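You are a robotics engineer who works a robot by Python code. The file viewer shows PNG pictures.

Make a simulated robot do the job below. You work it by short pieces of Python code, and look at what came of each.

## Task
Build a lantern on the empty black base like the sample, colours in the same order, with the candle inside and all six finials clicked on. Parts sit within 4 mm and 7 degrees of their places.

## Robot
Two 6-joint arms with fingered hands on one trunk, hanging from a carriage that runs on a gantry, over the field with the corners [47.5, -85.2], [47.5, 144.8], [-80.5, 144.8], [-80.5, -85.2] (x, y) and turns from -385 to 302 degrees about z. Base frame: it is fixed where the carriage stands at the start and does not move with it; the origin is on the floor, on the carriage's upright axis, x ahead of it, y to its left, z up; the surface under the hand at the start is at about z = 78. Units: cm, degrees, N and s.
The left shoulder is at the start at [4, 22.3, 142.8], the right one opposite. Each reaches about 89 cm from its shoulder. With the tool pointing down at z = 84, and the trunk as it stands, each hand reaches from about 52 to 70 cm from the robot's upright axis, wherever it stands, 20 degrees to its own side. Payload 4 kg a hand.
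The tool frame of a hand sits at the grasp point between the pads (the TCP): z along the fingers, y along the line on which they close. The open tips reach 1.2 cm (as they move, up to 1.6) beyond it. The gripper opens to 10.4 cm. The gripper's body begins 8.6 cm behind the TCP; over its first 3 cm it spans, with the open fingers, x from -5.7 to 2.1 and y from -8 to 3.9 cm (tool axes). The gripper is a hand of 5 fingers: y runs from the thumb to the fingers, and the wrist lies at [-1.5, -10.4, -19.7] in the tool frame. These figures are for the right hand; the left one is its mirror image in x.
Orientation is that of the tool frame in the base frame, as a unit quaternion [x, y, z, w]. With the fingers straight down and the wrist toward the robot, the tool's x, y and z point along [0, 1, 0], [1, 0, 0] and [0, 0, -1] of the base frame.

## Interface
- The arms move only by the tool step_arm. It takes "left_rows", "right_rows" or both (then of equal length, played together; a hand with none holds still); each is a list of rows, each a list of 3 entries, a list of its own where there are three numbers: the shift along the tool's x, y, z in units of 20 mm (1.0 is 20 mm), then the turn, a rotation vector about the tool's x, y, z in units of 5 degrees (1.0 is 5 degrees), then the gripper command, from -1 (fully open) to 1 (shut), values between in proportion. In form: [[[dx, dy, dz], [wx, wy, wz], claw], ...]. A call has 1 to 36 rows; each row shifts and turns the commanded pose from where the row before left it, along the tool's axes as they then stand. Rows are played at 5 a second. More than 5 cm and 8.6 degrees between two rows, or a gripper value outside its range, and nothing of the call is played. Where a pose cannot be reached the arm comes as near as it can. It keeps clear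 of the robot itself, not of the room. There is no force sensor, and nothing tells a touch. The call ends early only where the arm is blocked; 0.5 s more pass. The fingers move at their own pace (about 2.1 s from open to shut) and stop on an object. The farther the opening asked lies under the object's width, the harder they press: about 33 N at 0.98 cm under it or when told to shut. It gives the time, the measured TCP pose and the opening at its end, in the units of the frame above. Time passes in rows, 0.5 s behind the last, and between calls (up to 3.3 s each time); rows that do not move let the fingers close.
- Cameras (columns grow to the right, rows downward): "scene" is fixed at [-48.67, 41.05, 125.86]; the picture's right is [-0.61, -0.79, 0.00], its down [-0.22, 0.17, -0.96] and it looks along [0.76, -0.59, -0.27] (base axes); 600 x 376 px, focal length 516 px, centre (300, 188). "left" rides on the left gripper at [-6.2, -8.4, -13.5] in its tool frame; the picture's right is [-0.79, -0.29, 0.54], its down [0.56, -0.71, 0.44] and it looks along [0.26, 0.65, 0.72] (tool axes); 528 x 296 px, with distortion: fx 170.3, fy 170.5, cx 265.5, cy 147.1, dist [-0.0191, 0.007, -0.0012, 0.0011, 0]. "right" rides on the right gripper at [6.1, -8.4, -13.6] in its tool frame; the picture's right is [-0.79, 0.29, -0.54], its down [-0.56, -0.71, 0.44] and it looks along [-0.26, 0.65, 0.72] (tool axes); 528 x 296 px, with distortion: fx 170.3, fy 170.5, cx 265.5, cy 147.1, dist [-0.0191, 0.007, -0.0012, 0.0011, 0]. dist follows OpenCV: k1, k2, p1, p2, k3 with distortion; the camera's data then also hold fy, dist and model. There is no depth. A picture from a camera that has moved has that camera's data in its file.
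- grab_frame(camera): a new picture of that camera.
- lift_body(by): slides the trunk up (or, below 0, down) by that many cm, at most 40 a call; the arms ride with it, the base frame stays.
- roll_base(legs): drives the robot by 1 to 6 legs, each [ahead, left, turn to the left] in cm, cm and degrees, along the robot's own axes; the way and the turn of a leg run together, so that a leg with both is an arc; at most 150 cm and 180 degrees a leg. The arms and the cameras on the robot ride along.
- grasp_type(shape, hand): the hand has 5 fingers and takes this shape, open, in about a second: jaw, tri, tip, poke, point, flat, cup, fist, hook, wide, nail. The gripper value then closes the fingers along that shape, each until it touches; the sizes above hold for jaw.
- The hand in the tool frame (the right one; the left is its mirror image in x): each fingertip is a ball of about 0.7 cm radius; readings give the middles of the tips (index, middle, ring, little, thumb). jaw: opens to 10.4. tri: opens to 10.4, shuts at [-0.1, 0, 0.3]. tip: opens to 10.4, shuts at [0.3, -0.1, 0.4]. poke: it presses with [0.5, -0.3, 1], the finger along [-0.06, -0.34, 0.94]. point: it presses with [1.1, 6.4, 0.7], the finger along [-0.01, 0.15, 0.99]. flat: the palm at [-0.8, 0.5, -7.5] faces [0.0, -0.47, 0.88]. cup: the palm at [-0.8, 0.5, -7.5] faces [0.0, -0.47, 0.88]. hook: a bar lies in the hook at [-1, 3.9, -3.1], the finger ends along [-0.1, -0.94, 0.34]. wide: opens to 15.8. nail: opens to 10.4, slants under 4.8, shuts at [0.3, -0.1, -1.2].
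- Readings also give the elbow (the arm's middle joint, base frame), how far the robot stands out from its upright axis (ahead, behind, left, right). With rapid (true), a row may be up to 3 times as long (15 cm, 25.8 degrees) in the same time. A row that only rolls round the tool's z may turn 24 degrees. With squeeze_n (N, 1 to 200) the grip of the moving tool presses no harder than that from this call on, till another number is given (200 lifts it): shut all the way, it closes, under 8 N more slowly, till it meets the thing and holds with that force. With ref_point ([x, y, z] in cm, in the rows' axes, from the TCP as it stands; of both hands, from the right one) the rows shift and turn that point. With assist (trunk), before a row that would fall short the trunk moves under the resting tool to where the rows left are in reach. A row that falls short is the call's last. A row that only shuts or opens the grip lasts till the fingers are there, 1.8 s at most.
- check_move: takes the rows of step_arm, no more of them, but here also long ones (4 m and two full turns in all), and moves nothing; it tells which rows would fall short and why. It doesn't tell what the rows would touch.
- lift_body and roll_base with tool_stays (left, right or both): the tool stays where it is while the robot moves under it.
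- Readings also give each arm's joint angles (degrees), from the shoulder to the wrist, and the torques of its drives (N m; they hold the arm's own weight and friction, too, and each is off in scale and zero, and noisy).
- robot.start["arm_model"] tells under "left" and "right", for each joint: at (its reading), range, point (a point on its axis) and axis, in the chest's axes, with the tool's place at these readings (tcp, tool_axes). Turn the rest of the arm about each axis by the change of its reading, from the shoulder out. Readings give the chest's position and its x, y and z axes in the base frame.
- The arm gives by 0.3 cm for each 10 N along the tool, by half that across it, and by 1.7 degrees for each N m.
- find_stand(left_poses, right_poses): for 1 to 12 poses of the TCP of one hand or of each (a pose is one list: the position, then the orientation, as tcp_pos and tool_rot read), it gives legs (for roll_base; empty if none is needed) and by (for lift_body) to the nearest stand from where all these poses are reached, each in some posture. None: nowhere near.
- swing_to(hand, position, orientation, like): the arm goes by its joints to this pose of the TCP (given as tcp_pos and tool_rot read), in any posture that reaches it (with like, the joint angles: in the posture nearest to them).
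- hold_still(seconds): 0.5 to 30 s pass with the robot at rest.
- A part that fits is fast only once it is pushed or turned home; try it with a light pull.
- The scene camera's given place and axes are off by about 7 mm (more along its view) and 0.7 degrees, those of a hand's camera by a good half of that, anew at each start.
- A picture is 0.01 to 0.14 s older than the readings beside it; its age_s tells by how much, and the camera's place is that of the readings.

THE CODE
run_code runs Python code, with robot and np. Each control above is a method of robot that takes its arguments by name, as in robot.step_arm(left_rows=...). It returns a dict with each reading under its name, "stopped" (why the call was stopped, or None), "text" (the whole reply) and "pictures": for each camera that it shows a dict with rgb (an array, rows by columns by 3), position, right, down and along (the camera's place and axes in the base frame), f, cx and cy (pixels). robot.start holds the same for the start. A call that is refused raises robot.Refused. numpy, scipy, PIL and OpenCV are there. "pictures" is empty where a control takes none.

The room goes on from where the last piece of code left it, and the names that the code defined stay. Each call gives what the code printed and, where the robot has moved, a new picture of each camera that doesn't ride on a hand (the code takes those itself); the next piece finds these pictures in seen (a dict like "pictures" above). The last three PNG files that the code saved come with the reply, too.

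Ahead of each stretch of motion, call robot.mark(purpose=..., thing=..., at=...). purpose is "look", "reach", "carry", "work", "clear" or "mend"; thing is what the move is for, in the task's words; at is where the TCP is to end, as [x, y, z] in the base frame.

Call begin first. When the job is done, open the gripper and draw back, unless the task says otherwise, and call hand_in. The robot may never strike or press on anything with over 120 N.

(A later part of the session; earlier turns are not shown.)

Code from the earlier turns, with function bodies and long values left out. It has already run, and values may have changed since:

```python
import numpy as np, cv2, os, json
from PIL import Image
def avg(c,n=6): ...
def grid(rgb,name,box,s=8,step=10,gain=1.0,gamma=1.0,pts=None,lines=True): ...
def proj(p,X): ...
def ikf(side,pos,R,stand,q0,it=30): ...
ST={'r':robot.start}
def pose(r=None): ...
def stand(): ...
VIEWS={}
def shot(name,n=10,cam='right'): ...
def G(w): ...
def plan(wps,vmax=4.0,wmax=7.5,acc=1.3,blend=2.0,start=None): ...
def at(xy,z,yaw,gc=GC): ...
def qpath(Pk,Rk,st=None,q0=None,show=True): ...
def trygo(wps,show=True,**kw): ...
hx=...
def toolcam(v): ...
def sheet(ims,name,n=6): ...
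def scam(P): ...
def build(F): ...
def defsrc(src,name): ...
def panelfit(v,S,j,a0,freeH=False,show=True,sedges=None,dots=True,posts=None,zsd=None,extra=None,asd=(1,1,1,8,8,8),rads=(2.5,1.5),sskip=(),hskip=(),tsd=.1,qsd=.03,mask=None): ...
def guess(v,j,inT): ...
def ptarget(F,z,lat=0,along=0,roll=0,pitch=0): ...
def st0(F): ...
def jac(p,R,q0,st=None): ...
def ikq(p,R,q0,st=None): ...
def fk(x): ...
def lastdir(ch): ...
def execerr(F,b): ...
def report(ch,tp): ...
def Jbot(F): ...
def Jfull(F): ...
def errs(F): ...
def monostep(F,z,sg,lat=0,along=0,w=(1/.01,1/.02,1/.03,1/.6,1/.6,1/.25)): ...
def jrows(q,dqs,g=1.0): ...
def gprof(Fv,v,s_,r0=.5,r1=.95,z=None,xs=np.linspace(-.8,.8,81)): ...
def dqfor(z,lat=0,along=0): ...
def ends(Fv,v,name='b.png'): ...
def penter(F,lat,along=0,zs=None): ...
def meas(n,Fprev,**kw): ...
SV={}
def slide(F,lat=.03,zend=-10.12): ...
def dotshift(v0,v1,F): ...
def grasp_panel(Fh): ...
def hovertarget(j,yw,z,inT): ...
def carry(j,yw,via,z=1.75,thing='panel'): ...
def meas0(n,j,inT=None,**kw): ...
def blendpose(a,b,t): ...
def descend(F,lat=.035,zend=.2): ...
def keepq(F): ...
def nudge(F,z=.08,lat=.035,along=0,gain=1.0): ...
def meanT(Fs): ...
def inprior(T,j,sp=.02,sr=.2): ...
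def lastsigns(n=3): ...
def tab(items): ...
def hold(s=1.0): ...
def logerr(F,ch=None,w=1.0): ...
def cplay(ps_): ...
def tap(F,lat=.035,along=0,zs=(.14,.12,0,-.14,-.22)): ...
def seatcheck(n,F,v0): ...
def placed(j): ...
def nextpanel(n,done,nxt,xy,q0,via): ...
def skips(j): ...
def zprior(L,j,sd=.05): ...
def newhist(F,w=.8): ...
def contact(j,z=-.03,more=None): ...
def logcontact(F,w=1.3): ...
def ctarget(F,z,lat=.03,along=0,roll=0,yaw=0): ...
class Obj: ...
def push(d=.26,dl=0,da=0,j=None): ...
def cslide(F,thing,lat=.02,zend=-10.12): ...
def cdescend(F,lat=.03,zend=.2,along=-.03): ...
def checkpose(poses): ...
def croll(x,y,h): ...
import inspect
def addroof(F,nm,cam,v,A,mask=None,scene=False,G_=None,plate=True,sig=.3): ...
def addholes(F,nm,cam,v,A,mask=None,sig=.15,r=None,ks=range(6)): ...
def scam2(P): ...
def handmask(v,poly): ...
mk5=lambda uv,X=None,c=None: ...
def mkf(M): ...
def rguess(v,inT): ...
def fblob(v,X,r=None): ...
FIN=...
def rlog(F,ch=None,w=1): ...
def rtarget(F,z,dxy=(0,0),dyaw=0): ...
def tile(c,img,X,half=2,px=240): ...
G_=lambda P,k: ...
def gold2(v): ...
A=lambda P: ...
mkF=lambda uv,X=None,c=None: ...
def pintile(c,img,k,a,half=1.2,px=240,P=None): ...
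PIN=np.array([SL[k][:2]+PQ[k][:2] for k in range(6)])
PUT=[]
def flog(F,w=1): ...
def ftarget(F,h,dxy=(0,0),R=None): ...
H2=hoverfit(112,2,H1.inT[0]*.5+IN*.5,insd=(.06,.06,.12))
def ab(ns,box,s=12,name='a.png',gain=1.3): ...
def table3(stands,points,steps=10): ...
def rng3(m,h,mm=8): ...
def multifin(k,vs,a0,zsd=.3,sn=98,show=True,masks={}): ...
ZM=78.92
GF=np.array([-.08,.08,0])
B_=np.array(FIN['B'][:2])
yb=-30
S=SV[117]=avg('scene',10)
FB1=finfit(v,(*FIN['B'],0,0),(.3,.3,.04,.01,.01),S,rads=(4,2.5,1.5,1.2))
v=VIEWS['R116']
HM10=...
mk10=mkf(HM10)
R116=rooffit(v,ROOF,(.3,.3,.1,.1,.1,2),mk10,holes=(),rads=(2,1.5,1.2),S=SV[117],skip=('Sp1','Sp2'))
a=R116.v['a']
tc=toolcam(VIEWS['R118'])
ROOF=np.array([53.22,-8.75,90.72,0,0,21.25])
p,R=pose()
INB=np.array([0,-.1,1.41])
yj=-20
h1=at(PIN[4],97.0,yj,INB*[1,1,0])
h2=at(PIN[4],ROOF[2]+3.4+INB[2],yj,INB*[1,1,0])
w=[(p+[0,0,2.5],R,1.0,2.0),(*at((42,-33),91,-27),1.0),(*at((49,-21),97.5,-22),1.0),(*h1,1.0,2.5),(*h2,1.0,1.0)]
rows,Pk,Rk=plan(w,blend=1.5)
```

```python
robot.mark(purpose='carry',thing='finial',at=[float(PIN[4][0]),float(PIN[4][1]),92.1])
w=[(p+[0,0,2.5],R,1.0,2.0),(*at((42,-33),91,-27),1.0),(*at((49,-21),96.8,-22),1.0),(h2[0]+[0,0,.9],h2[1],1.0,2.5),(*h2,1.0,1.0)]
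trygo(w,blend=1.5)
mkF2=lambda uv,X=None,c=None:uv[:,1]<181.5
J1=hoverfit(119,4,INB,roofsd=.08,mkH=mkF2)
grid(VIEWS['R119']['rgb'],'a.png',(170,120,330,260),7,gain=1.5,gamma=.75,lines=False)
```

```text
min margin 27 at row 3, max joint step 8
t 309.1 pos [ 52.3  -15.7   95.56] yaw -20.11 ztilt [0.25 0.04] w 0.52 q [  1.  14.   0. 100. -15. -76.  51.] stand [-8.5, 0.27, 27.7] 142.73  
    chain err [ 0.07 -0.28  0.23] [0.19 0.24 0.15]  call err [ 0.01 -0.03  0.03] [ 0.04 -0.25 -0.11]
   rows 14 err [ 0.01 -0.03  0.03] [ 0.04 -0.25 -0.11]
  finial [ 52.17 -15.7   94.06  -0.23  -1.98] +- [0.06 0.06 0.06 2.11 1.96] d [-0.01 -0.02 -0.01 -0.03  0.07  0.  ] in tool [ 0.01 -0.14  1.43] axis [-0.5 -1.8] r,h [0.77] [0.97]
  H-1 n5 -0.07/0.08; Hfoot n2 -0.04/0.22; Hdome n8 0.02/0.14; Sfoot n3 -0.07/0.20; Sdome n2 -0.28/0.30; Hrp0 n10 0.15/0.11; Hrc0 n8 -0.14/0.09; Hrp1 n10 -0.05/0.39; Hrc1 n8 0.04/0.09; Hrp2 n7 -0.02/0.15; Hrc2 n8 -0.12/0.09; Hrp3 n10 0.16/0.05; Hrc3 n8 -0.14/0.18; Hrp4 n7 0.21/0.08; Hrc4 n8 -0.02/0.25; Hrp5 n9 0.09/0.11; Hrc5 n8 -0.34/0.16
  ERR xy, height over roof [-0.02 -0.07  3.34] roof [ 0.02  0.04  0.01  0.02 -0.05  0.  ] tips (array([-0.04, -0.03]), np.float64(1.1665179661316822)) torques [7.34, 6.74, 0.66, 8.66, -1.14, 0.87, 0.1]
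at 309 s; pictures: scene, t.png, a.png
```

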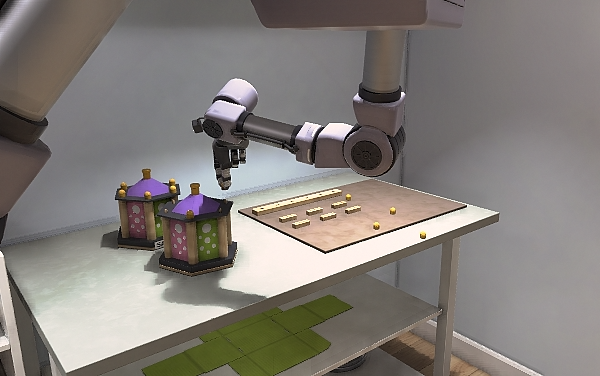

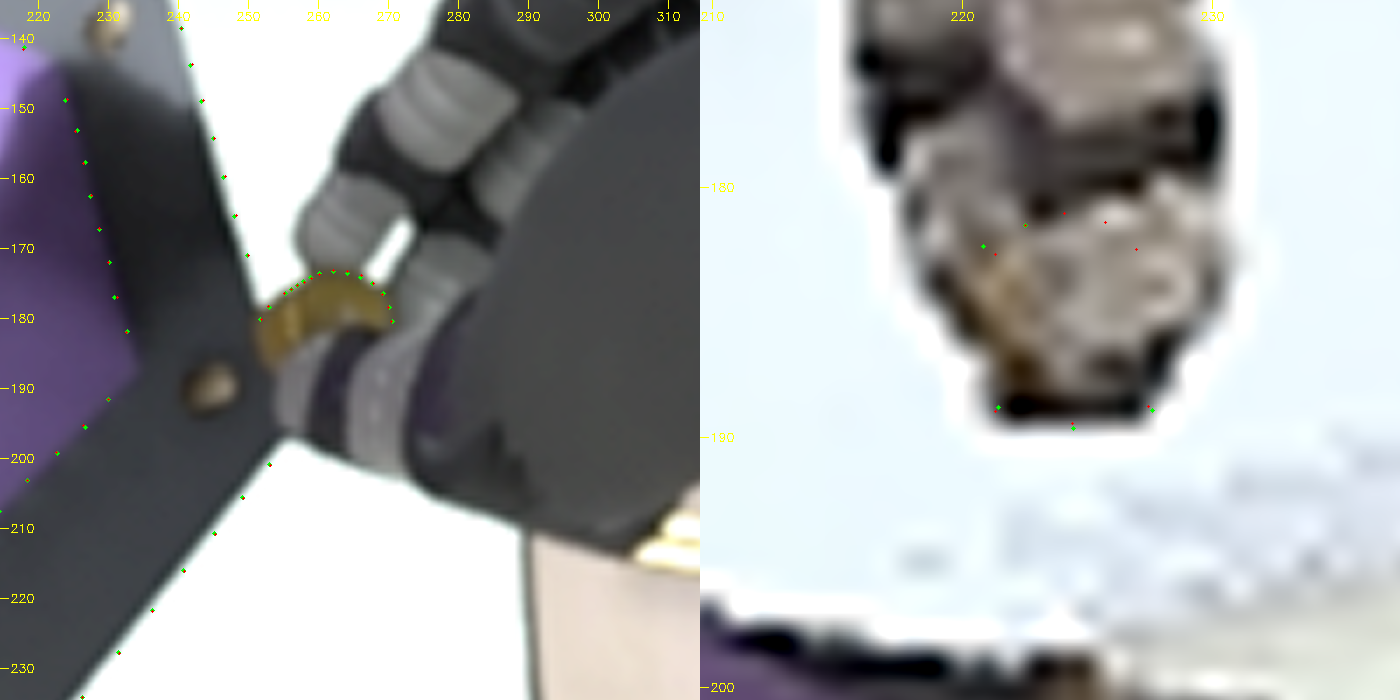

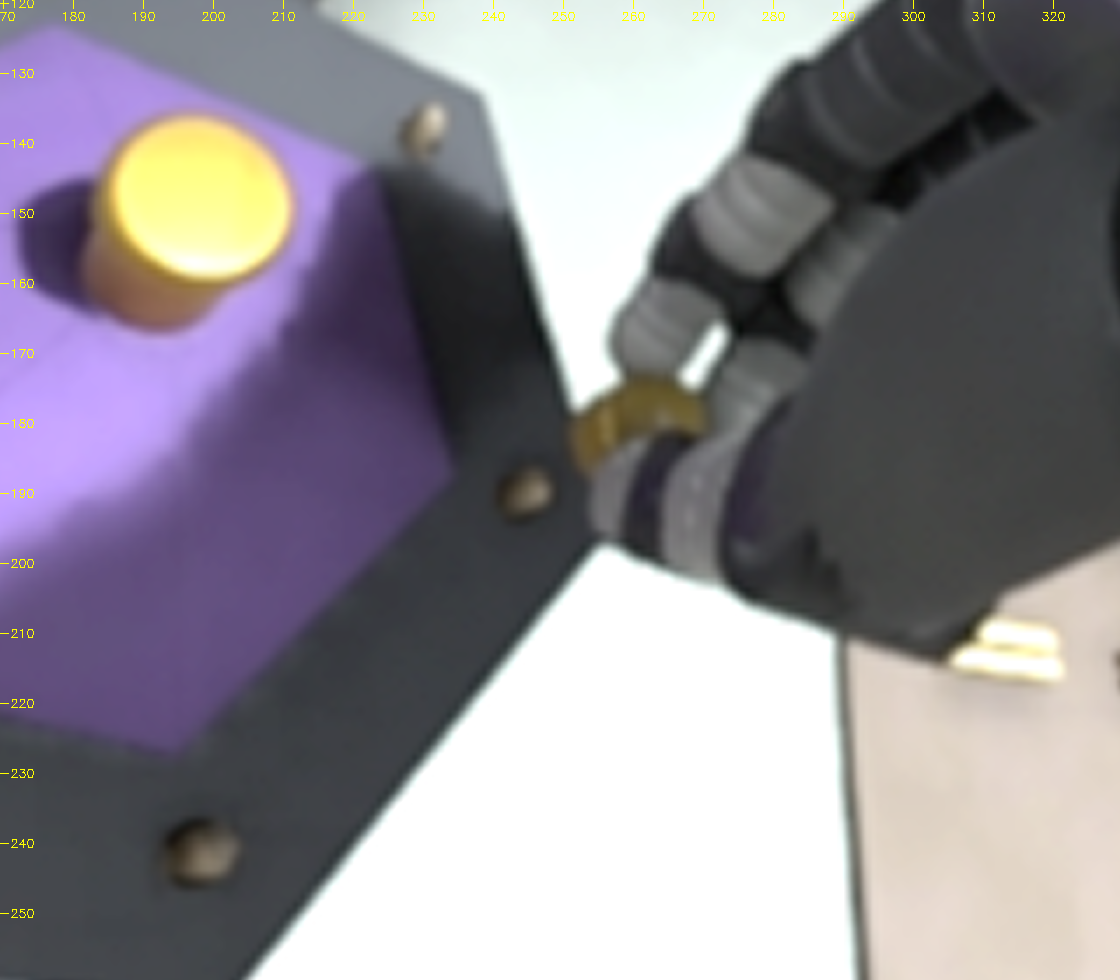

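```python
defsrc('''
def pins(F,ks=range(6),name='a.png',scene=True):
    v=VIEWS['R%d'%F.n];a=F.v['rf'];P=lambda k:np.r_[PIN[k],a[2]]
    sheet([pintile(F.c,v['rgb'],k,a,.9,300,P(k)) for k in ks]+([pintile(scam(F.v),SV[F.n]['rgb'],k,a,.9,300,P(k)) for k in ks] if scene else []),name,len(ks))
    print('  pin - hole',[(k,(PIN[k]-rW(a,hx(6.984,k)[None])[0][:2]).round(2).tolist()) for k in ks])
''','pins')
defsrc(inspect.getsource(pintile).replace(".3,.58,.3,part",".3,.55,.45,part"),'pintile2') if False else None
pins(J1,(4,5,3,0,1))
d=np.r_[PIN[4],91.2]-J1.c['position'];print(d)
```

```text
pin - hole [(4, [0.02, -0.02]), (5, [-0.02, 0.11]), (3, [-0.07, -0.12]), (0, [-0.18, 0.14]), (1, [-0.24, 0.03])]
[  6.16  -8.84 -17.93]
at 309 s; pictures: a.png
```

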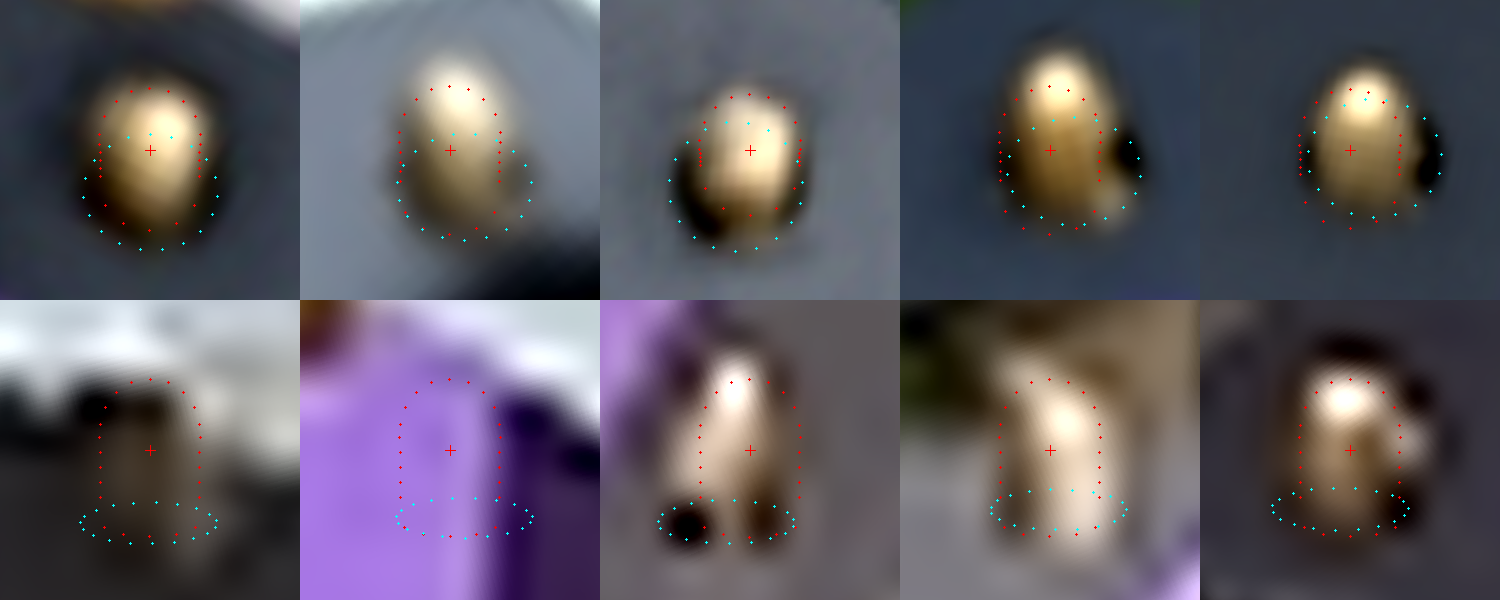

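```python
ROOF=J1.v['rf']*[1,1,1,0,0,1];FH=[];flog(J1)
cplay([ftarget(J1,h) for h in (3.0,2.3,1.7,1.25,.95,.72,.6)])
J2=hoverfit(120,4,J1.inT[0],insd=(.06,.06,.12),mkH=mkF2,smask=lambda uv:uv[:,1]>1000);flog(J2)
```

```text
finial - chain [ 0.06 -0.34  0.16]
t 310.8 pos [ 52.36 -15.64  92.64] yaw -20.11 ztilt [0.25 0.04] w 0.54 q [  1.  13.   0.  95. -16. -72.  52.] stand [-8.5, 0.27, 27.7] 142.73  
    chain err [ 0.11 -0.29  0.04] [0.19 0.24 0.15]  call err [ 0.05 -0.01 -0.2 ] [0. 0. 0.]
  finial [ 52.24 -15.6   91.26   1.48  -1.04] +- [0.05 0.05 0.08 2.25 2.04] d [-0.01 -0.05  0.06  0.06  0.12 -0.1 ] in tool [ 0.03 -0.15  1.46] axis [-1.7 -0.4] r,h [0.77] [0.98]
  H-1 n5 -0.01/0.03; Hfoot n2 -0.17/0.14; Hdome n8 -0.01/0.09; Hrp0 n9 0.10/0.11; Hrc0 n8 -0.26/0.11; Hrp1 n10 0.20/0.13; Hrc1 n8 -0.10/0.11; Hrp2 n6 -0.01/0.24; Hrc2 n8 -0.16/0.12; Hrp3 n8 0.07/0.07; Hrc3 n8 -0.02/0.27; Hrp4 n4 0.14/0.05; Hrc4 n7 -0.03/0.28; Hrp5 n10 0.07/0.08; Hrc5 n3 -0.38/0.07
  ERR xy, height over roof [0.04 0.04 0.53] roof [ 0.    0.01 -0.01 -0.03 -0.08  0.15] tips (array([0.06, 0.01]), np.float64(1.227562003527541)) torques [6.67, 6.33, 0.55, 9.06, -1.15, 0.92, 0.08]
  finial - chain [ 0.1  -0.32  0.12]
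at 311 s; pictures: scene, t.png
```

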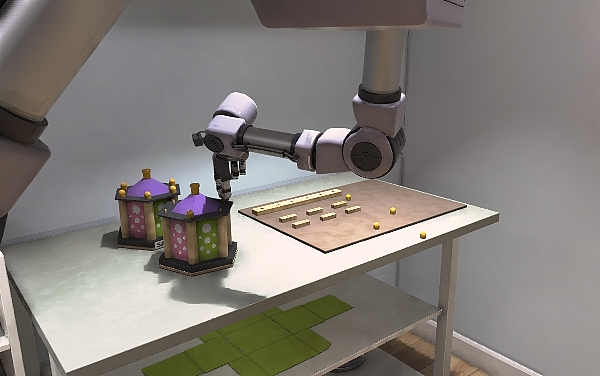

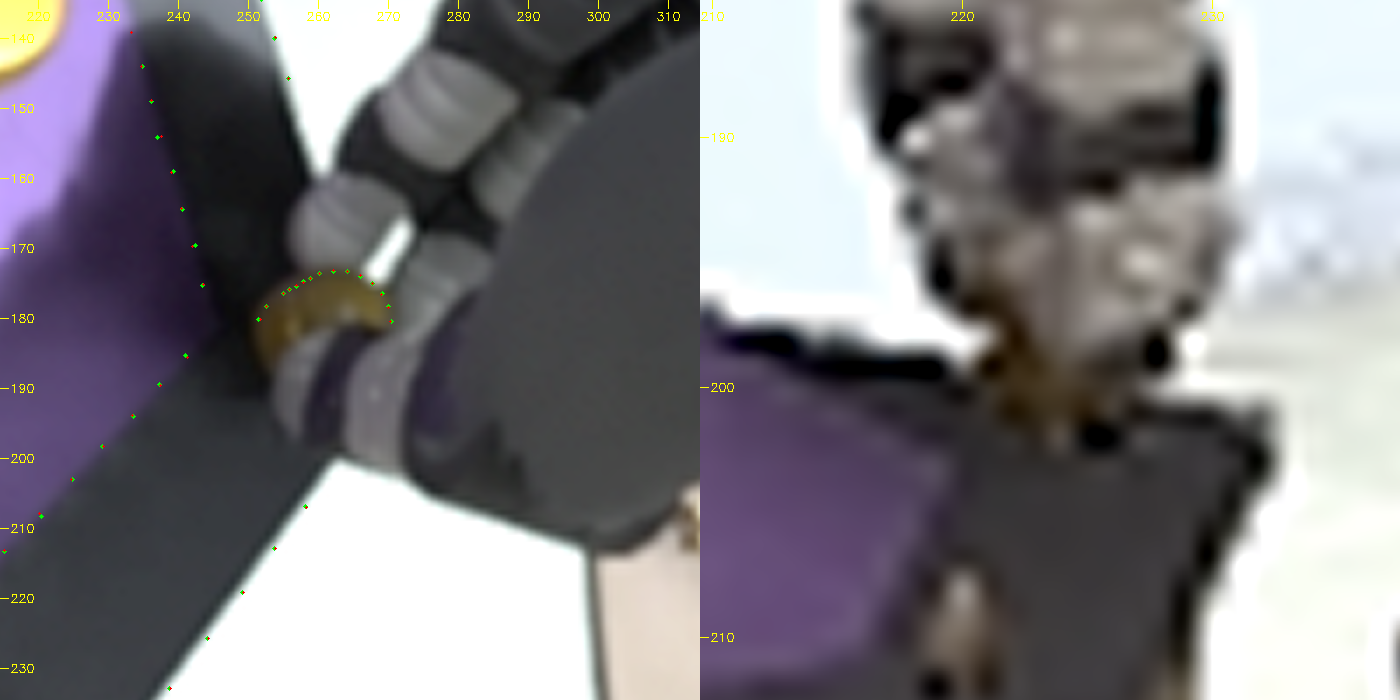

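```python
robot.mark(purpose='work',thing='finial',at=list(map(float,ftarget(J2,0)[0])))
cplay([ftarget(J2,h) for h in (.35,.1,-.15,-.38,-.52,-.55)])
J3=hoverfit(121,4,J2.inT[0]-[0,0,.08],insd=(.05,.05,.2),mkH=mkF2,smask=lambda uv:uv[:,1]>1000,roofsd=.06)
```

```text
t 312.2 pos [ 52.44 -15.56  92.15] yaw -20.11 ztilt [ 0.54 -0.18] w 0.68 q [  0.  12.   0.  94. -17. -70.  53.] stand [-8.5, 0.27, 27.7] 142.74  
    chain err [ 0.21 -0.18  0.65] [-0.03 -0.05  0.15]  call err [0.1  0.11 0.61] [-0.22 -0.29 -0.  ]
  finial [ 52.31 -15.54  90.76   0.71  -1.54] +- [0.06 0.06 0.09 2.29 2.08] d [-0.05 -0.06  0.02  0.06  0.08 -0.15] in tool [ 0.06 -0.14  1.36] axis [-1.2 -0.8] r,h [0.78] [0.97]
  H-1 n5 -0.09/0.05; Hfoot n2 -0.04/0.01; Hdome n8 0.01/0.13; Hrp0 n9 0.13/0.13; Hrc0 n8 -0.32/0.08; Hrp1 n10 0.18/0.09; Hrc1 n8 -0.17/0.09; Hrp2 n6 0.04/0.32; Hrc2 n8 -0.11/0.07; Hrp3 n8 0.21/0.06; Hrc3 n8 -0.20/0.19; Hrp4 n4 0.29/0.10; Hrc4 n7 -0.33/0.40; Hrp5 n10 0.12/0.08; Hrc5 n2 -0.34/0.03
  ERR xy, height over roof [0.12 0.09 0.03] roof [ 0.04  0.05 -0.02 -0.04 -0.06  0.26] tips (array([ 0.07, -0.07]), np.float64(1.2917388435261166)) torques [3.54, 3.38, 0.56, 4.88, -0.1, 0.06, 0.0]
at 312 s; pictures: scene, t.png
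```

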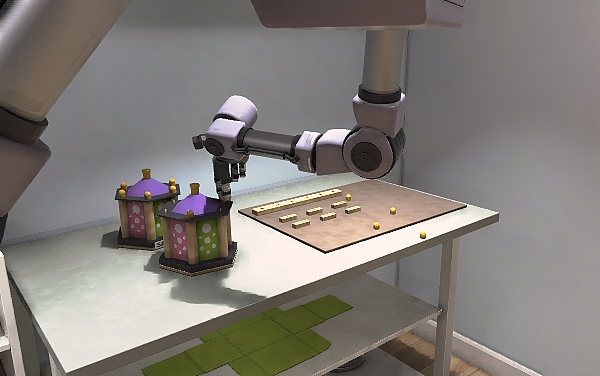

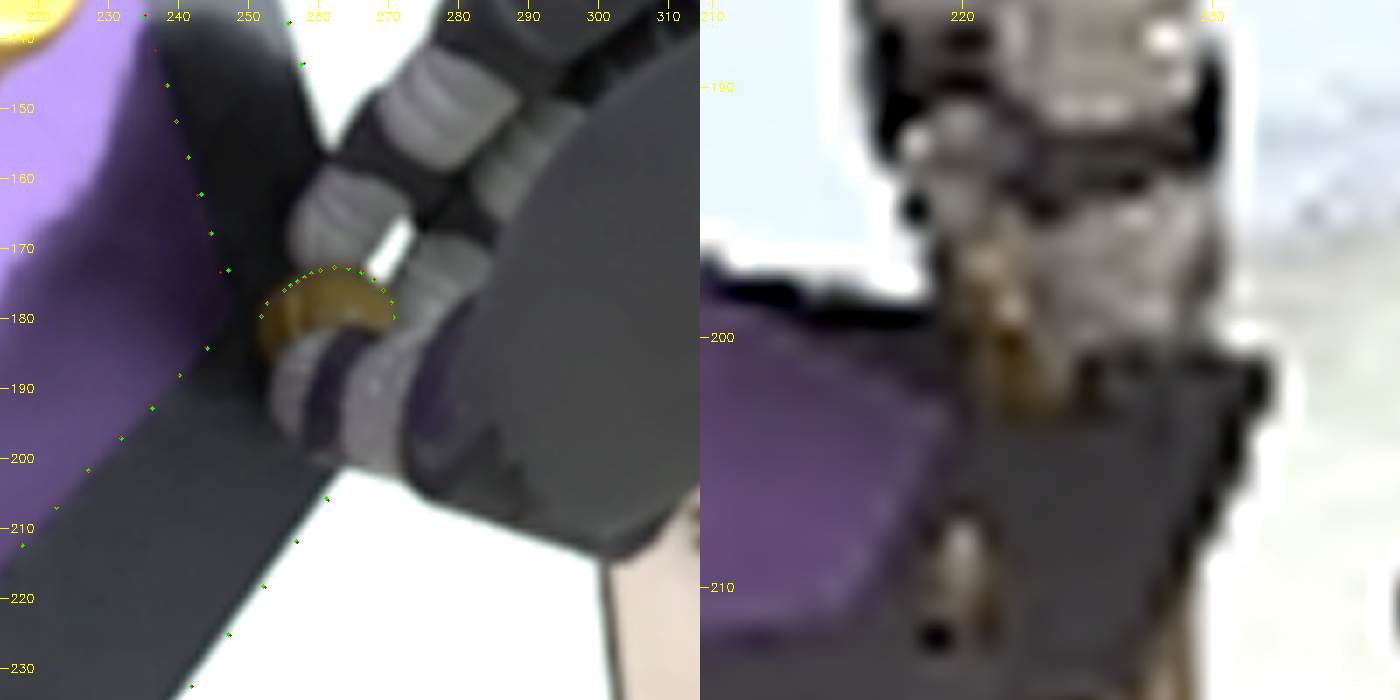

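```python
robot.mark(purpose='work',thing='finial',at=list(map(float,ftarget(J2,.3)[0])))
cplay([ftarget(J2,h) for h in (-.2,.1,.28,.32)])
J4=hoverfit(122,4,J3.inT[0],insd=(.05,.05,.15),mkH=mkF2,smask=lambda uv:uv[:,1]>1000,roofsd=.12,tilt=1.5)
def roofh(F,k): return rW(F.v['rf'],hx(6.984,k)[None])[0][2]-ROOF[2]
print('roof corner rise',roofh(J4,4),'finial',J4.err[2]);ab([121,122],(200,185,245,260))
```

```text
t 313.2 pos [ 52.27 -15.74  92.38] yaw -20.11 ztilt [ 0.23 -0.12] w 0.61 q [  0.  12.   0.  95. -16. -71.  52.] stand [-8.5, 0.27, 27.7] 142.72  
    chain err [ 0.04 -0.36  0.01] [0.03 0.27 0.14]  call err [-0.17 -0.18 -0.64] [ 0.06  0.32 -0.  ]
  finial [ 52.21 -15.58  90.97   1.1   -4.02] +- [0.07 0.07 0.1  2.29 2.04] d [-0.    0.01 -0.    0.    0.01  0.04] in tool [ 0.1  -0.13  1.41] axis [-2.4 -3.2] r,h [0.78] [0.97]
  H-1 n5 -0.23/0.15; Hfoot n2 0.01/0.03; Hdome n8 0.07/0.17; Hrp0 n10 0.12/0.12; Hrc0 n8 -0.22/0.06; Hrp1 n10 0.13/0.12; Hrc1 n8 -0.08/0.11; Hrp2 n5 -0.30/0.55; Hrc2 n8 -0.02/0.12; Hrp3 n8 0.09/0.02; Hrc3 n8 -0.15/0.25; Hrp4 n4 0.22/0.06; Hrc4 n8 -0.01/0.37; Hrp5 n10 0.04/0.09; Hrc5 n3 -0.22/0.03
  ERR xy, height over roof [0.02 0.05 0.24] roof [ 0.   -0.02  0.01 -0.92 -0.55 -0.06] tips (array([-0.01, -0.06]), np.float64(1.1847093599202336)) torques [7.85, 7.4, 0.41, 9.46, -1.11, 0.71, -0.04]
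roof corner rise 0.11368264708265485 finial 0.23802163924884212
at 313 s; pictures: scene, t.png, a.png
```

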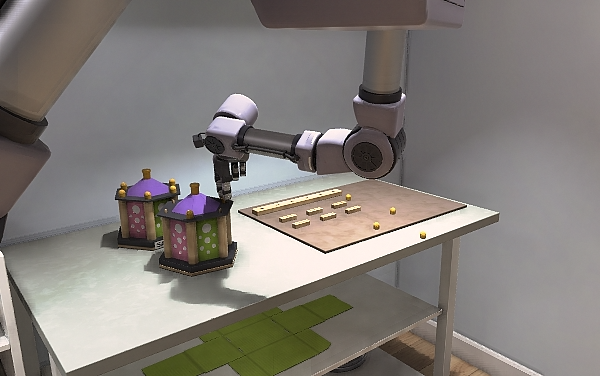

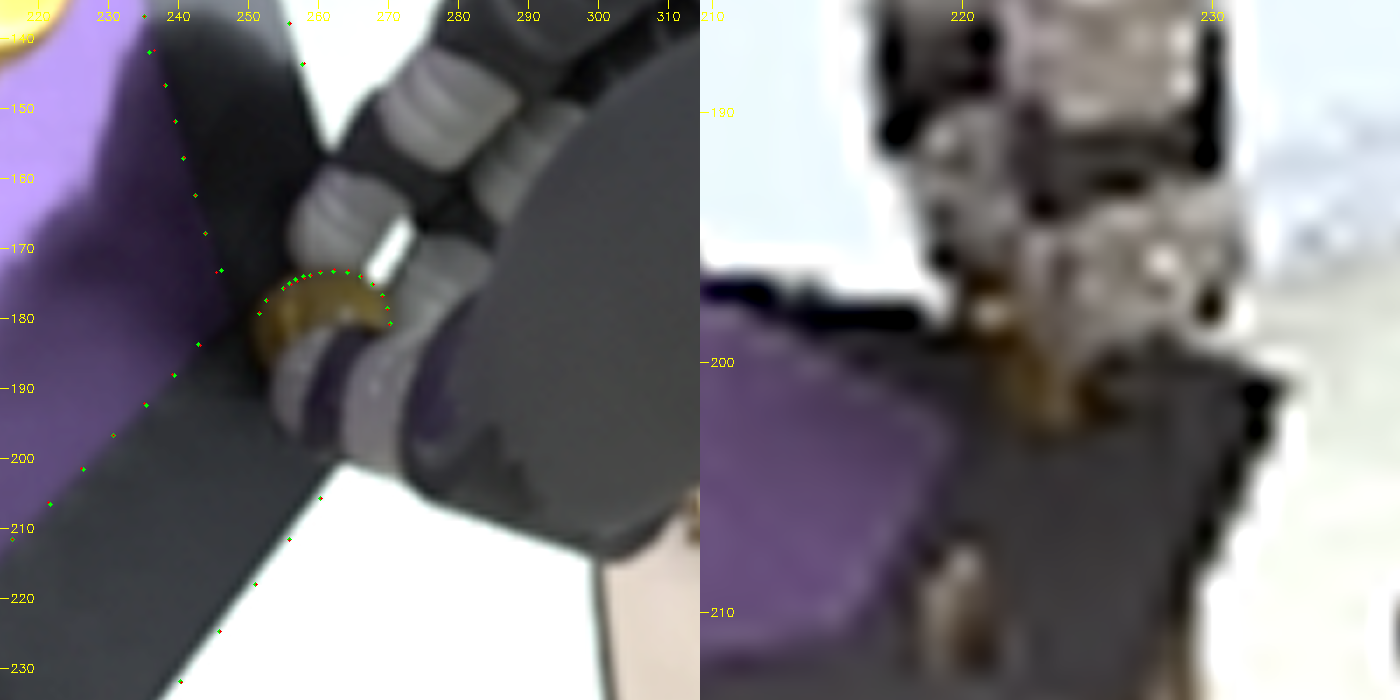

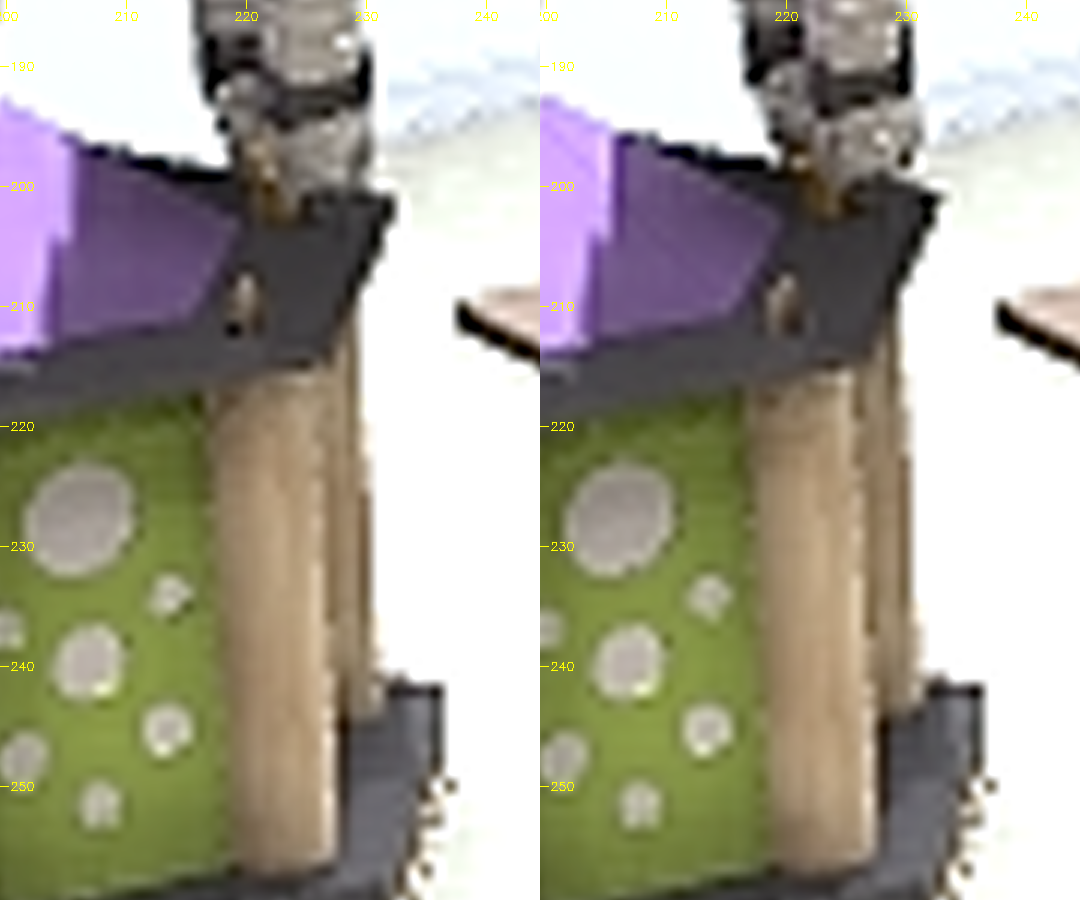

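```python
defsrc('''
def seatgo(F,w=2.6):
    c0=(CM['p'].copy(),CM['R'].copy())
    robot.mark(purpose='work',thing='finial',at=list(map(float,ftarget(F,0)[0])))
    play(rows_through([ftarget(F,h) for h in (.1,-.1,-.15)],c0)+[Z(G(w))])

def gofin(k,via,yb,n,zh=1.4):
    p,R=pose();X=FIN[k];xy=np.array(X[:2])
    w=[(p+[0,0,3.5],R,G(3.0),2.0)]+[(*at(q[:2],q[2],q[3]),G(3.8)) for q in via]+[(*at(xy,X[2]+7,yb,GF),G(4.2)),(*at(xy,X[2]+3.7,yb,GF),G(4.2),2.5),(*at(xy,X[2]+zh,yb,GF),G(4.0),1.0)]
    return w
''','seatgo')
seatgo(J2);PUT.append(4);v=shot('R123',16);SV[123]=avg('scene',8)
w=gofin('C',[(47,-28,94.5,-35),(42.5,-43,90.5,-50)],-57,124)
rows,Pk,Rk=plan(w);print(len(rows));qpath(Pk,Rk,show='all');print(robot.check_move(right_rows=rows)['text'][:30])
grid(v['rgb'],'a.png',(170,120,330,260),7,gain=1.5,gamma=.75,lines=False)
```

```text
t 315.3 pos [ 52.27 -15.69  92.09] yaw -20.11 ztilt [ 0.23 -0.12] w 2.72 q [  0.  12.   0.  94. -16. -70.  53.] stand [-8.5, 0.27, 27.7] 142.73  
    chain err [ 0.04 -0.31  0.19] [0.03 0.27 0.14]  call err [0.   0.05 0.18] [0. 0. 0.]
19
[[ 52 -16  92 -20   1  13  94 -16 -71  53  36]
 [ 52 -16  93 -20   1  13  95 -16 -72  52  36]
 [ 52 -16  94 -20   1  14  98 -15 -75  52  37]
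 [ 52 -17  95 -21   0  15 101 -14 -77  52  38]
 [ 51 -19  95 -24  -4  19 103 -12 -78  57  37]
 [ 49 -23  95 -29  -9  24 105 -10 -78  64  37]
 [ 48 -26  95 -33 -14  29 107  -7 -78  72  37]
 [ 47 -30  94 -37 -20  35 108  -4 -77  81  36]
 [ 45 -33  93 -40 -25  41 107  -1 -74  89  37]
 [ 44 -37  92 -44 -30  46 105   2 -70  97  36]
 [ 43 -40  91 -47 -36  51 103   4 -66 104  30]
 [ 42 -44  90 -51 -40  54  99   6 -62 110  26]
 [ 41 -47  89 -53 -42  55  94   6 -57 113  24]
 [ 40 -50  87 -55 -43  54  89   6 -52 114  23]
 [ 40 -53  86 -57 -42  53  84   6 -49 114  24]
 [ 40 -53  84 -57 -37  49  79   5 -47 110  29]
 [ 40 -53  83 -57 -34  46  75   3 -45 108  32]
 [ 40 -53  82 -57 -32  45  72   2 -44 106  34]
 [ 40 -53  81 -57 -30  43  70   1 -43 105  35]
 [ 40 -53  80 -57 -29  42  68   1 -42 105  34]] min margin 23 at row 13, max joint step 8
every row is in reach
right fi
at 315 s; pictures: scene, a.png
```

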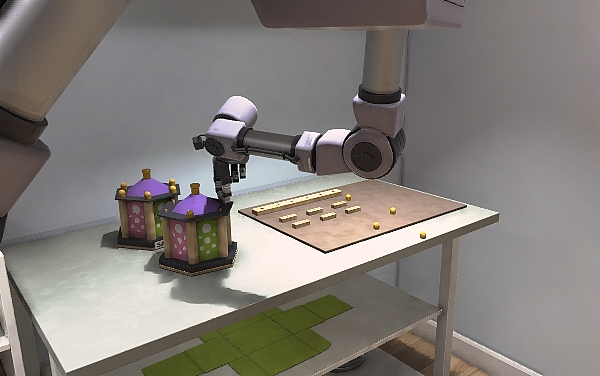

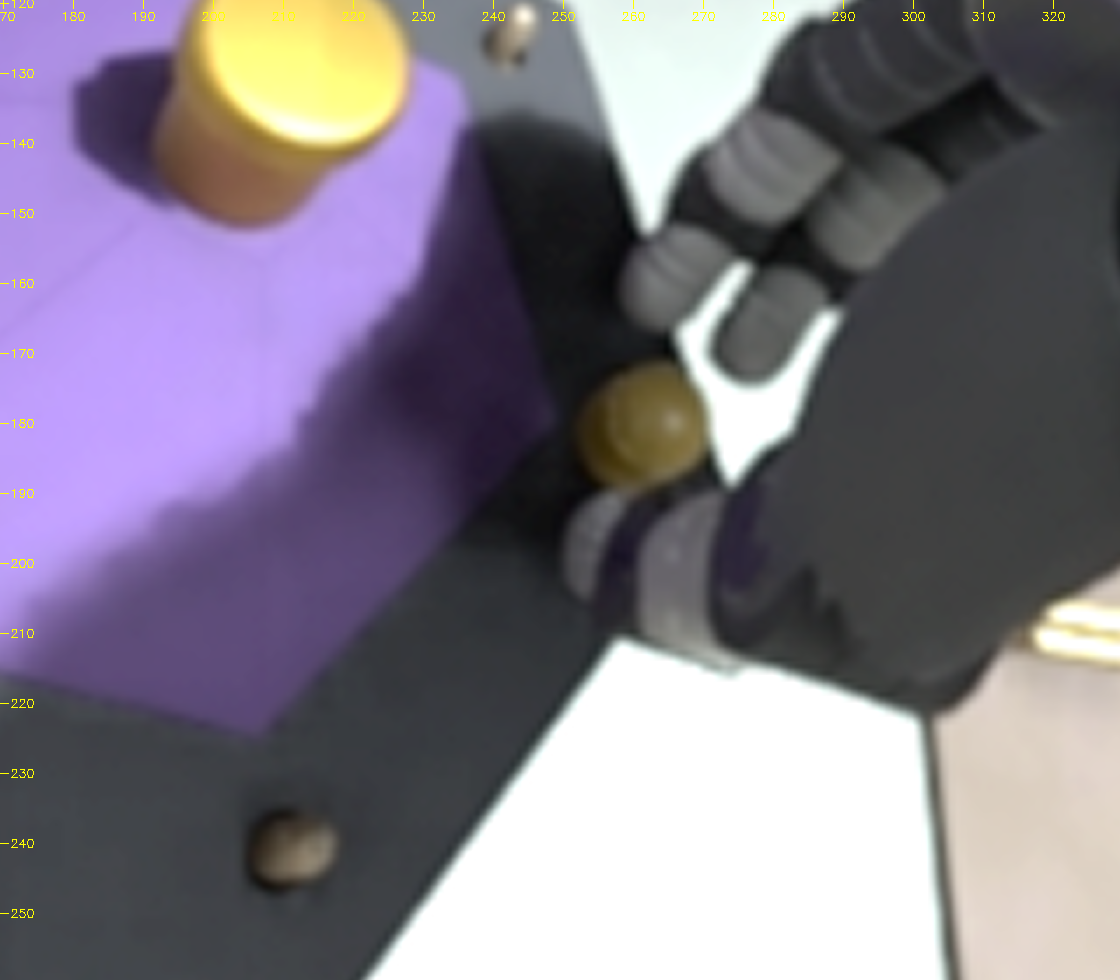

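```python
robot.mark(purpose='reach',thing='finial',at=[39.62,-53.5,80.2])
trygo(w)
v=shot('R124',16);S=SV[124]=avg('scene',10);print(ST['r']['right_fingertips'],ST['r']['right_joint torques'])
FC1=finfit(v,(*FIN['C'],0,0),(.3,.3,.04,.01,.01),None,rads=(4,2.5,1.5,1.2))
grid(S['rgb'],'b.png',(110,160,240,240),9,gain=1.1,gamma=.8,lines=False)
```

```text
min margin 23 at row 13, max joint step 8
t 319.6 pos [ 39.68 -53.37  80.25] yaw -56.87 ztilt [0.22 0.07] w 4.04 q [-29.  42.   0.  68.  -0. -42. 105.] stand [-8.5, 0.27, 27.7] 142.73  
    chain err [ 0.12 -0.31  0.16] [0.09 0.05 0.28]  call err [ 0.04  0.02 -0.07] [ 0.07 -0.22  0.13]
   rows 19 err [ 0.04  0.02 -0.07] [ 0.07 -0.22  0.13]
[[0.72, 2.71, 0.45], [-1.08, 2.74, 0.41], [-2.64, -0.66, -5.63], [-4.19, -1.05, -6.16], [-0.01, -2.83, 0.3]] [-1.33, 18.63, 0.72, 3.04, -0.8, -0.33, 0.11]
  finial [ 39.52 -53.38  78.91  -0.    -0.  ] +- [0.07 0.09 0.04 0.01 0.01] d [ 0.01 -0.01  0.02  0.01  0.    0.  ] in tool [-0.18 -0.15  1.31] axis [0.2 0.1] r,h [0.76] [0.94]
  H-1 n5 -0.07/0.08; H1 n5 0.01/0.11; Hfoot n8 0.07/0.08; Hdome n12 0.01/0.12
at 320 s; pictures: scene, t.png, b.png
```

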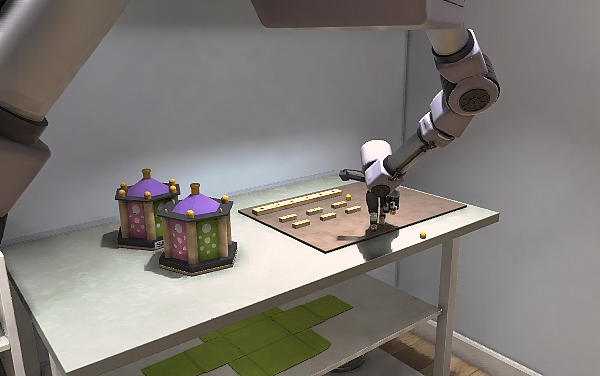

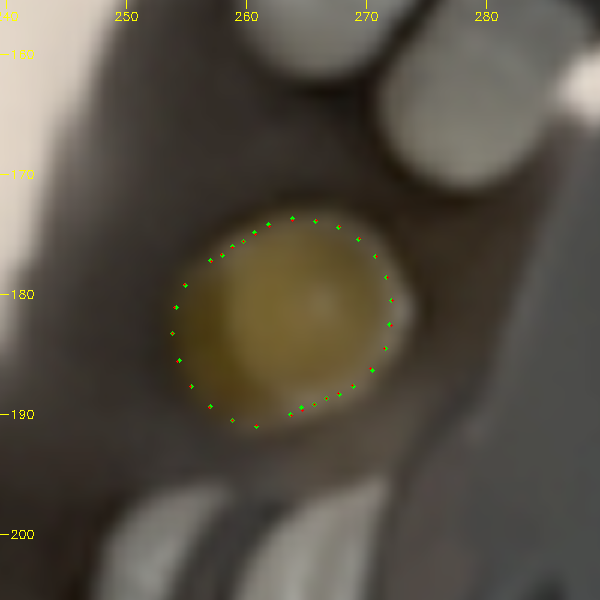

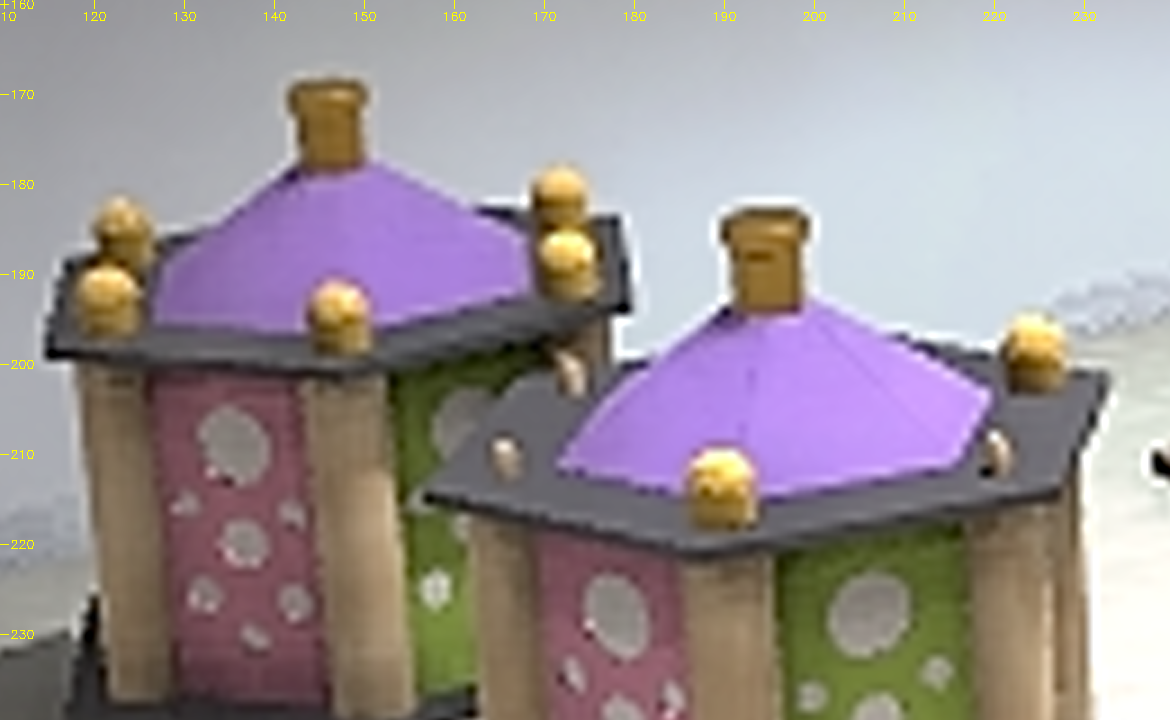

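```python
FC2=grab(FC1,125,want=(-.08,.03,1.25))
defsrc('''
def topin(j,IN,via,yj,h=3.4):
    p,R=pose();h2=at(PIN[j],ROOF[2]+h+IN[2],yj,IN*[1,1,0])
    return [(p+[0,0,2.5],R,1.0,2.0)]+[(*at(q[:2],q[2],q[3]),1.0) for q in via]+[(h2[0]+[0,0,.9],h2[1],1.0,2.5),(*h2,1.0,1.0)]

def look(w,**kw):
    rows,Pk,Rk=plan(w,**kw);print(len(rows));qpath(Pk,Rk,show='all');print(robot.check_move(right_rows=rows)['text'].split('\\n')[0])
''','topin')
INC=FC2.inT[0].copy()
w=topin(3,INC,[(41.5,-43,89,-56),(45,-21,96.5,-54)],-52);look(w,blend=1.5);print(checkpose([at(PIN[3],91.4,-52)]),ikf('right',*at(PIN[3],91.4,-52),stand(),[0,5,0,95,-20,-70,70],60)[0])
```

```text
t 321.5 pos [ 39.58 -53.21  80.16] yaw -56.87 ztilt [0.22 0.07] w 0.56 q [-29.  42.   0.  68.  -1. -42. 105.] stand [-8.5, 0.27, 27.7] 142.73  
    chain err [ 0.2  -0.25  0.13] [0.09 0.05 0.28]  call err [ 0.08  0.07 -0.03] [0. 0. 0.]
  tips (array([-0.27, -0.06]), np.float64(1.2523582790962968)) [-0.55, 17.3, 0.65, 2.97, -0.71, -0.19, 0.02]
  finial [ 39.2  -53.34  78.91  -0.03  -0.63] +- [0.07 0.09 0.03 1.49 1.25] d [ 0.04 -0.    0.   -0.    0.    0.  ] in tool [-0.4  -0.17  1.22] axis [-0.3 -0.2] r,h [0.76] [0.97]
  H-1 n5 -0.00/0.10; Hdome n7 0.00/0.17
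18
[[ 40 -53  80 -57 -29  42  68   0 -42 105  34]
 [ 40 -53  81 -57 -30  43  70   1 -43 106  35]
 [ 40 -53  82 -57 -34  46  75   2 -45 108  32]
 [ 40 -51  84 -57 -36  47  81   3 -50 109  30]
 [ 41 -48  86 -56 -37  48  88   3 -56 110  29]
 [ 41 -45  88 -56 -36  49  95   4 -63 110  30]
 [ 42 -41  89 -56 -34  47 100   3 -70 108  32]
 [ 42 -38  91 -56 -29  42 104   0 -77 104  37]
 [ 43 -34  92 -55 -24  37 106  -4 -83  99  32]
 [ 44 -31  93 -55 -19  30 107  -8 -88  93  27]
 [ 44 -27  94 -55 -13  24 108 -14 -92  87  23]
 [ 45 -24  96 -54  -8  17 108 -20 -95  83  20]
 [ 45 -21  96 -54  -5  13 107 -24 -97  79  18]
 [ 46 -18  96 -53  -2   8 105 -28 -96  77  19]
 [ 46 -16  96 -53   1   5 102 -32 -95  76  20]
 [ 47 -14  96 -53   3   1  99 -35 -94  75  21]
 [ 47 -12  96 -52   5  -1  97 -38 -94  75  21]
 [ 47 -11  96 -52   5  -2  96 -38 -93  75  21]
 [ 47 -11  95 -52   5  -2  95 -39 -92  75  21]] min margin 18 at row 12, max joint step 7
every row is in reach
every row is in reach [  4.03  -2.22   0.    89.31 -38.61 -86.52  79.78]
at 321 s; pictures: scene, t.png
```

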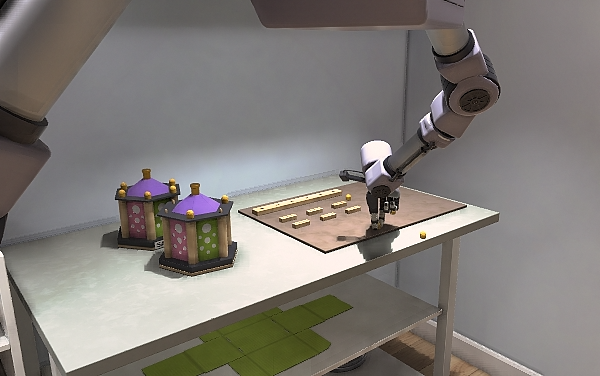

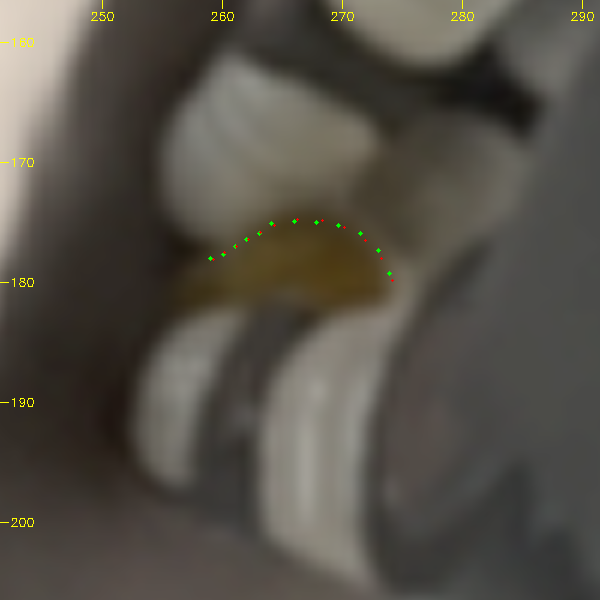

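```python
print(ST['r']['right_fingertips'])
ims=[]
for n in (110,118,125):
    grid(VIEWS['R%d'%n]['rgb'],'a.png',(242,150,292,205),9,gain=2.2,gamma=.75,lines=False);ims.append(np.array(Image.open('a.png')))
sheet(ims,'a.png',3)
grid(SV[125]['rgb'],'b.png',(355,205,400,240),20,gain=1.2,gamma=.75,lines=False)
```

```text
[[0.61, 0.83, 0.47], [-0.96, 0.98, 0.43], [-2.55, -0.67, -5.98], [-4.18, -0.92, -6.57], [0.03, -1.28, 0.26]]
at 321 s; pictures: a.png, b.png
```

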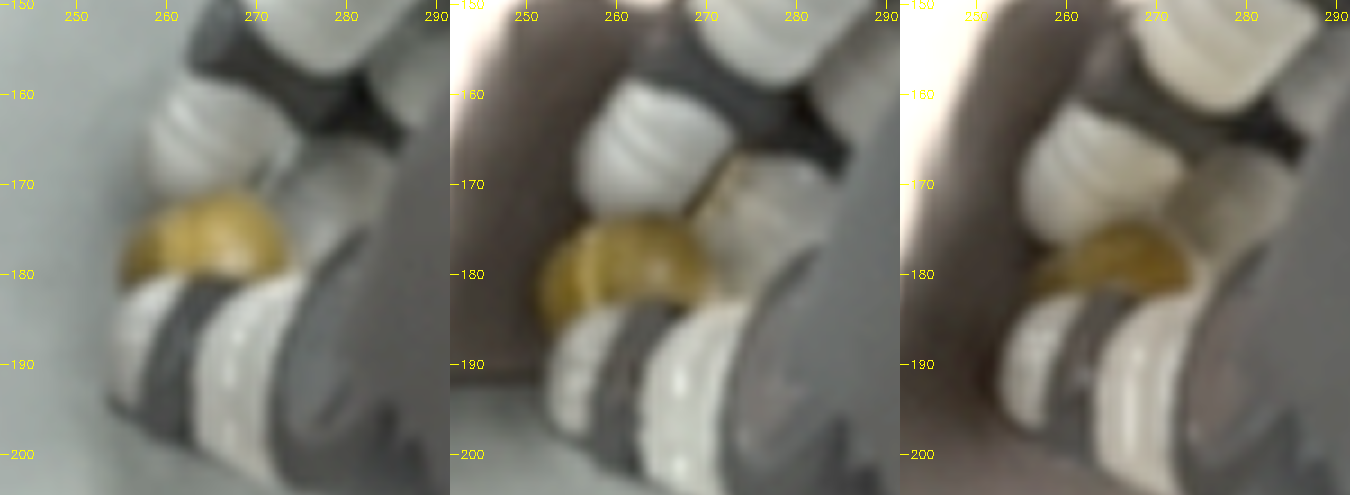

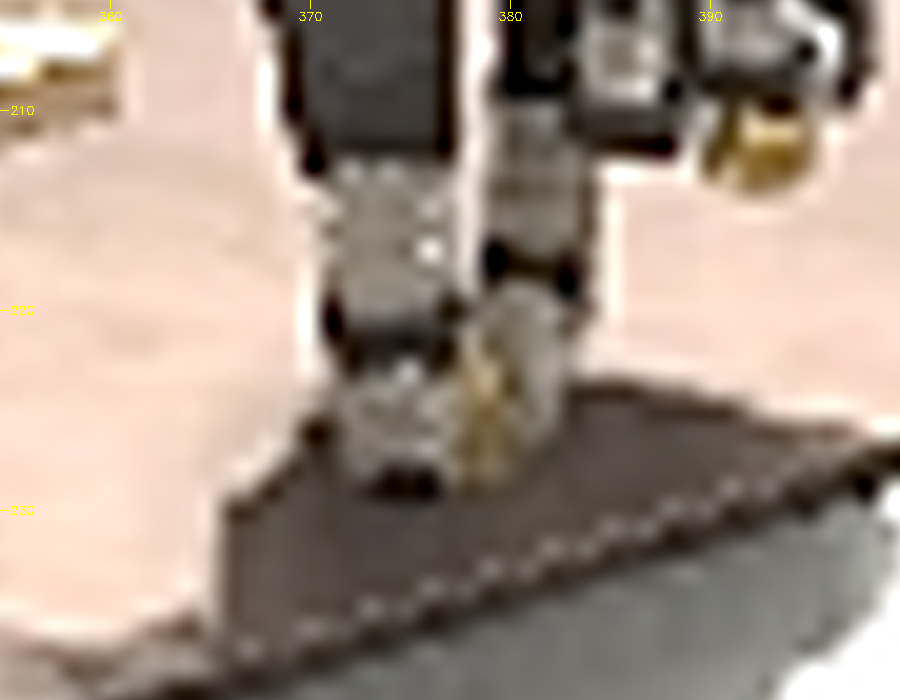

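```python
INC=np.array([-.33,-.11,1.24])
w=topin(3,INC,[(41.5,-43,89,-56),(45,-21,96.5,-54)],-52)
robot.mark(purpose='carry',thing='finial',at=[float(PIN[3][0]),float(PIN[3][1]),92.0])
trygo(w,blend=1.5);print(ST['r']['right_fingertips'])
mkF3=lambda uv,X=None,c=None:uv[:,1]<180
K1=hoverfit(126,3,INC,insd=(.08,.08,.07),roofsd=.08,mkH=mkF3,smask=lambda uv:uv[:,1]>1000)
ROOF=K1.v['rf']*[1,1,1,0,0,1];pins(K1,(3,5,0,1))
grid(VIEWS['R126']['rgb'],'b.png',(170,120,330,260),7,gain=1.5,gamma=.75,lines=False)
```

```text
min margin 18 at row 12, max joint step 7
t 325.4 pos [ 46.96 -11.49  95.27] yaw -52.19 ztilt [-0.18 -0.18] w 0.27 q [  5.  -3.   0.  95. -39. -92.  75.] stand [-8.5, 0.27, 27.7] 142.73  
    chain err [-0.02 -0.48  0.09] [-0.09  0.23  0.09]  call err [-0.03 -0.24 -0.1 ] [-0.18  0.18 -0.19]
   rows 18 err [-0.03 -0.24 -0.1 ] [-0.18  0.18 -0.19]
[[0.65, 0.55, 0.43], [-1.01, 0.85, 0.38], [-2.68, -0.49, -6.58], [-4.32, -0.68, -6.98], [-0.11, -1.43, 0.35]]
  finial [ 46.44 -11.63  94.11   1.79   0.93] +- [0.06 0.08 0.08 2.73 1.86] d [-0.01  0.01  0.03 -0.02  0.01 -0.02] in tool [-0.54 -0.15  1.19] axis [-0.6  2. ] r,h [0.75] [0.98]
  H-1 n5 0.10/0.11; Hdome n4 -0.05/0.08; Hrp0 n10 0.09/0.18; Hrc0 n8 -0.19/0.08; Hrp1 n9 0.53/0.36; Hrc1 n8 -0.18/0.13; Hrp2 n7 -0.04/0.27; Hrc2 n8 -0.20/0.19; Hrc3 n8 -0.06/0.15; Hrp4 n8 0.24/0.03; Hrc4 n4 -0.09/0.09; Hrp5 n10 0.09/0.15; Hrc5 n8 -0.21/0.13
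  ERR xy, height over roof [-0.21 -0.27  3.38] roof [ 0.02 -0.02 -0.05  0.02 -0.01  0.04] tips (array([-0.34, -0.2 ]), np.float64(1.2475140828855136)) torques [8.03, 0.34, 0.71, 8.66, -1.11, 0.44, 0.08]
  pin - hole [(3, [-0.09, -0.1]), (5, [-0.04, 0.12]), (0, [-0.2, 0.15]), (1, [-0.25, 0.05])]
at 325 s; pictures: scene, t.png, a.png, b.png
```

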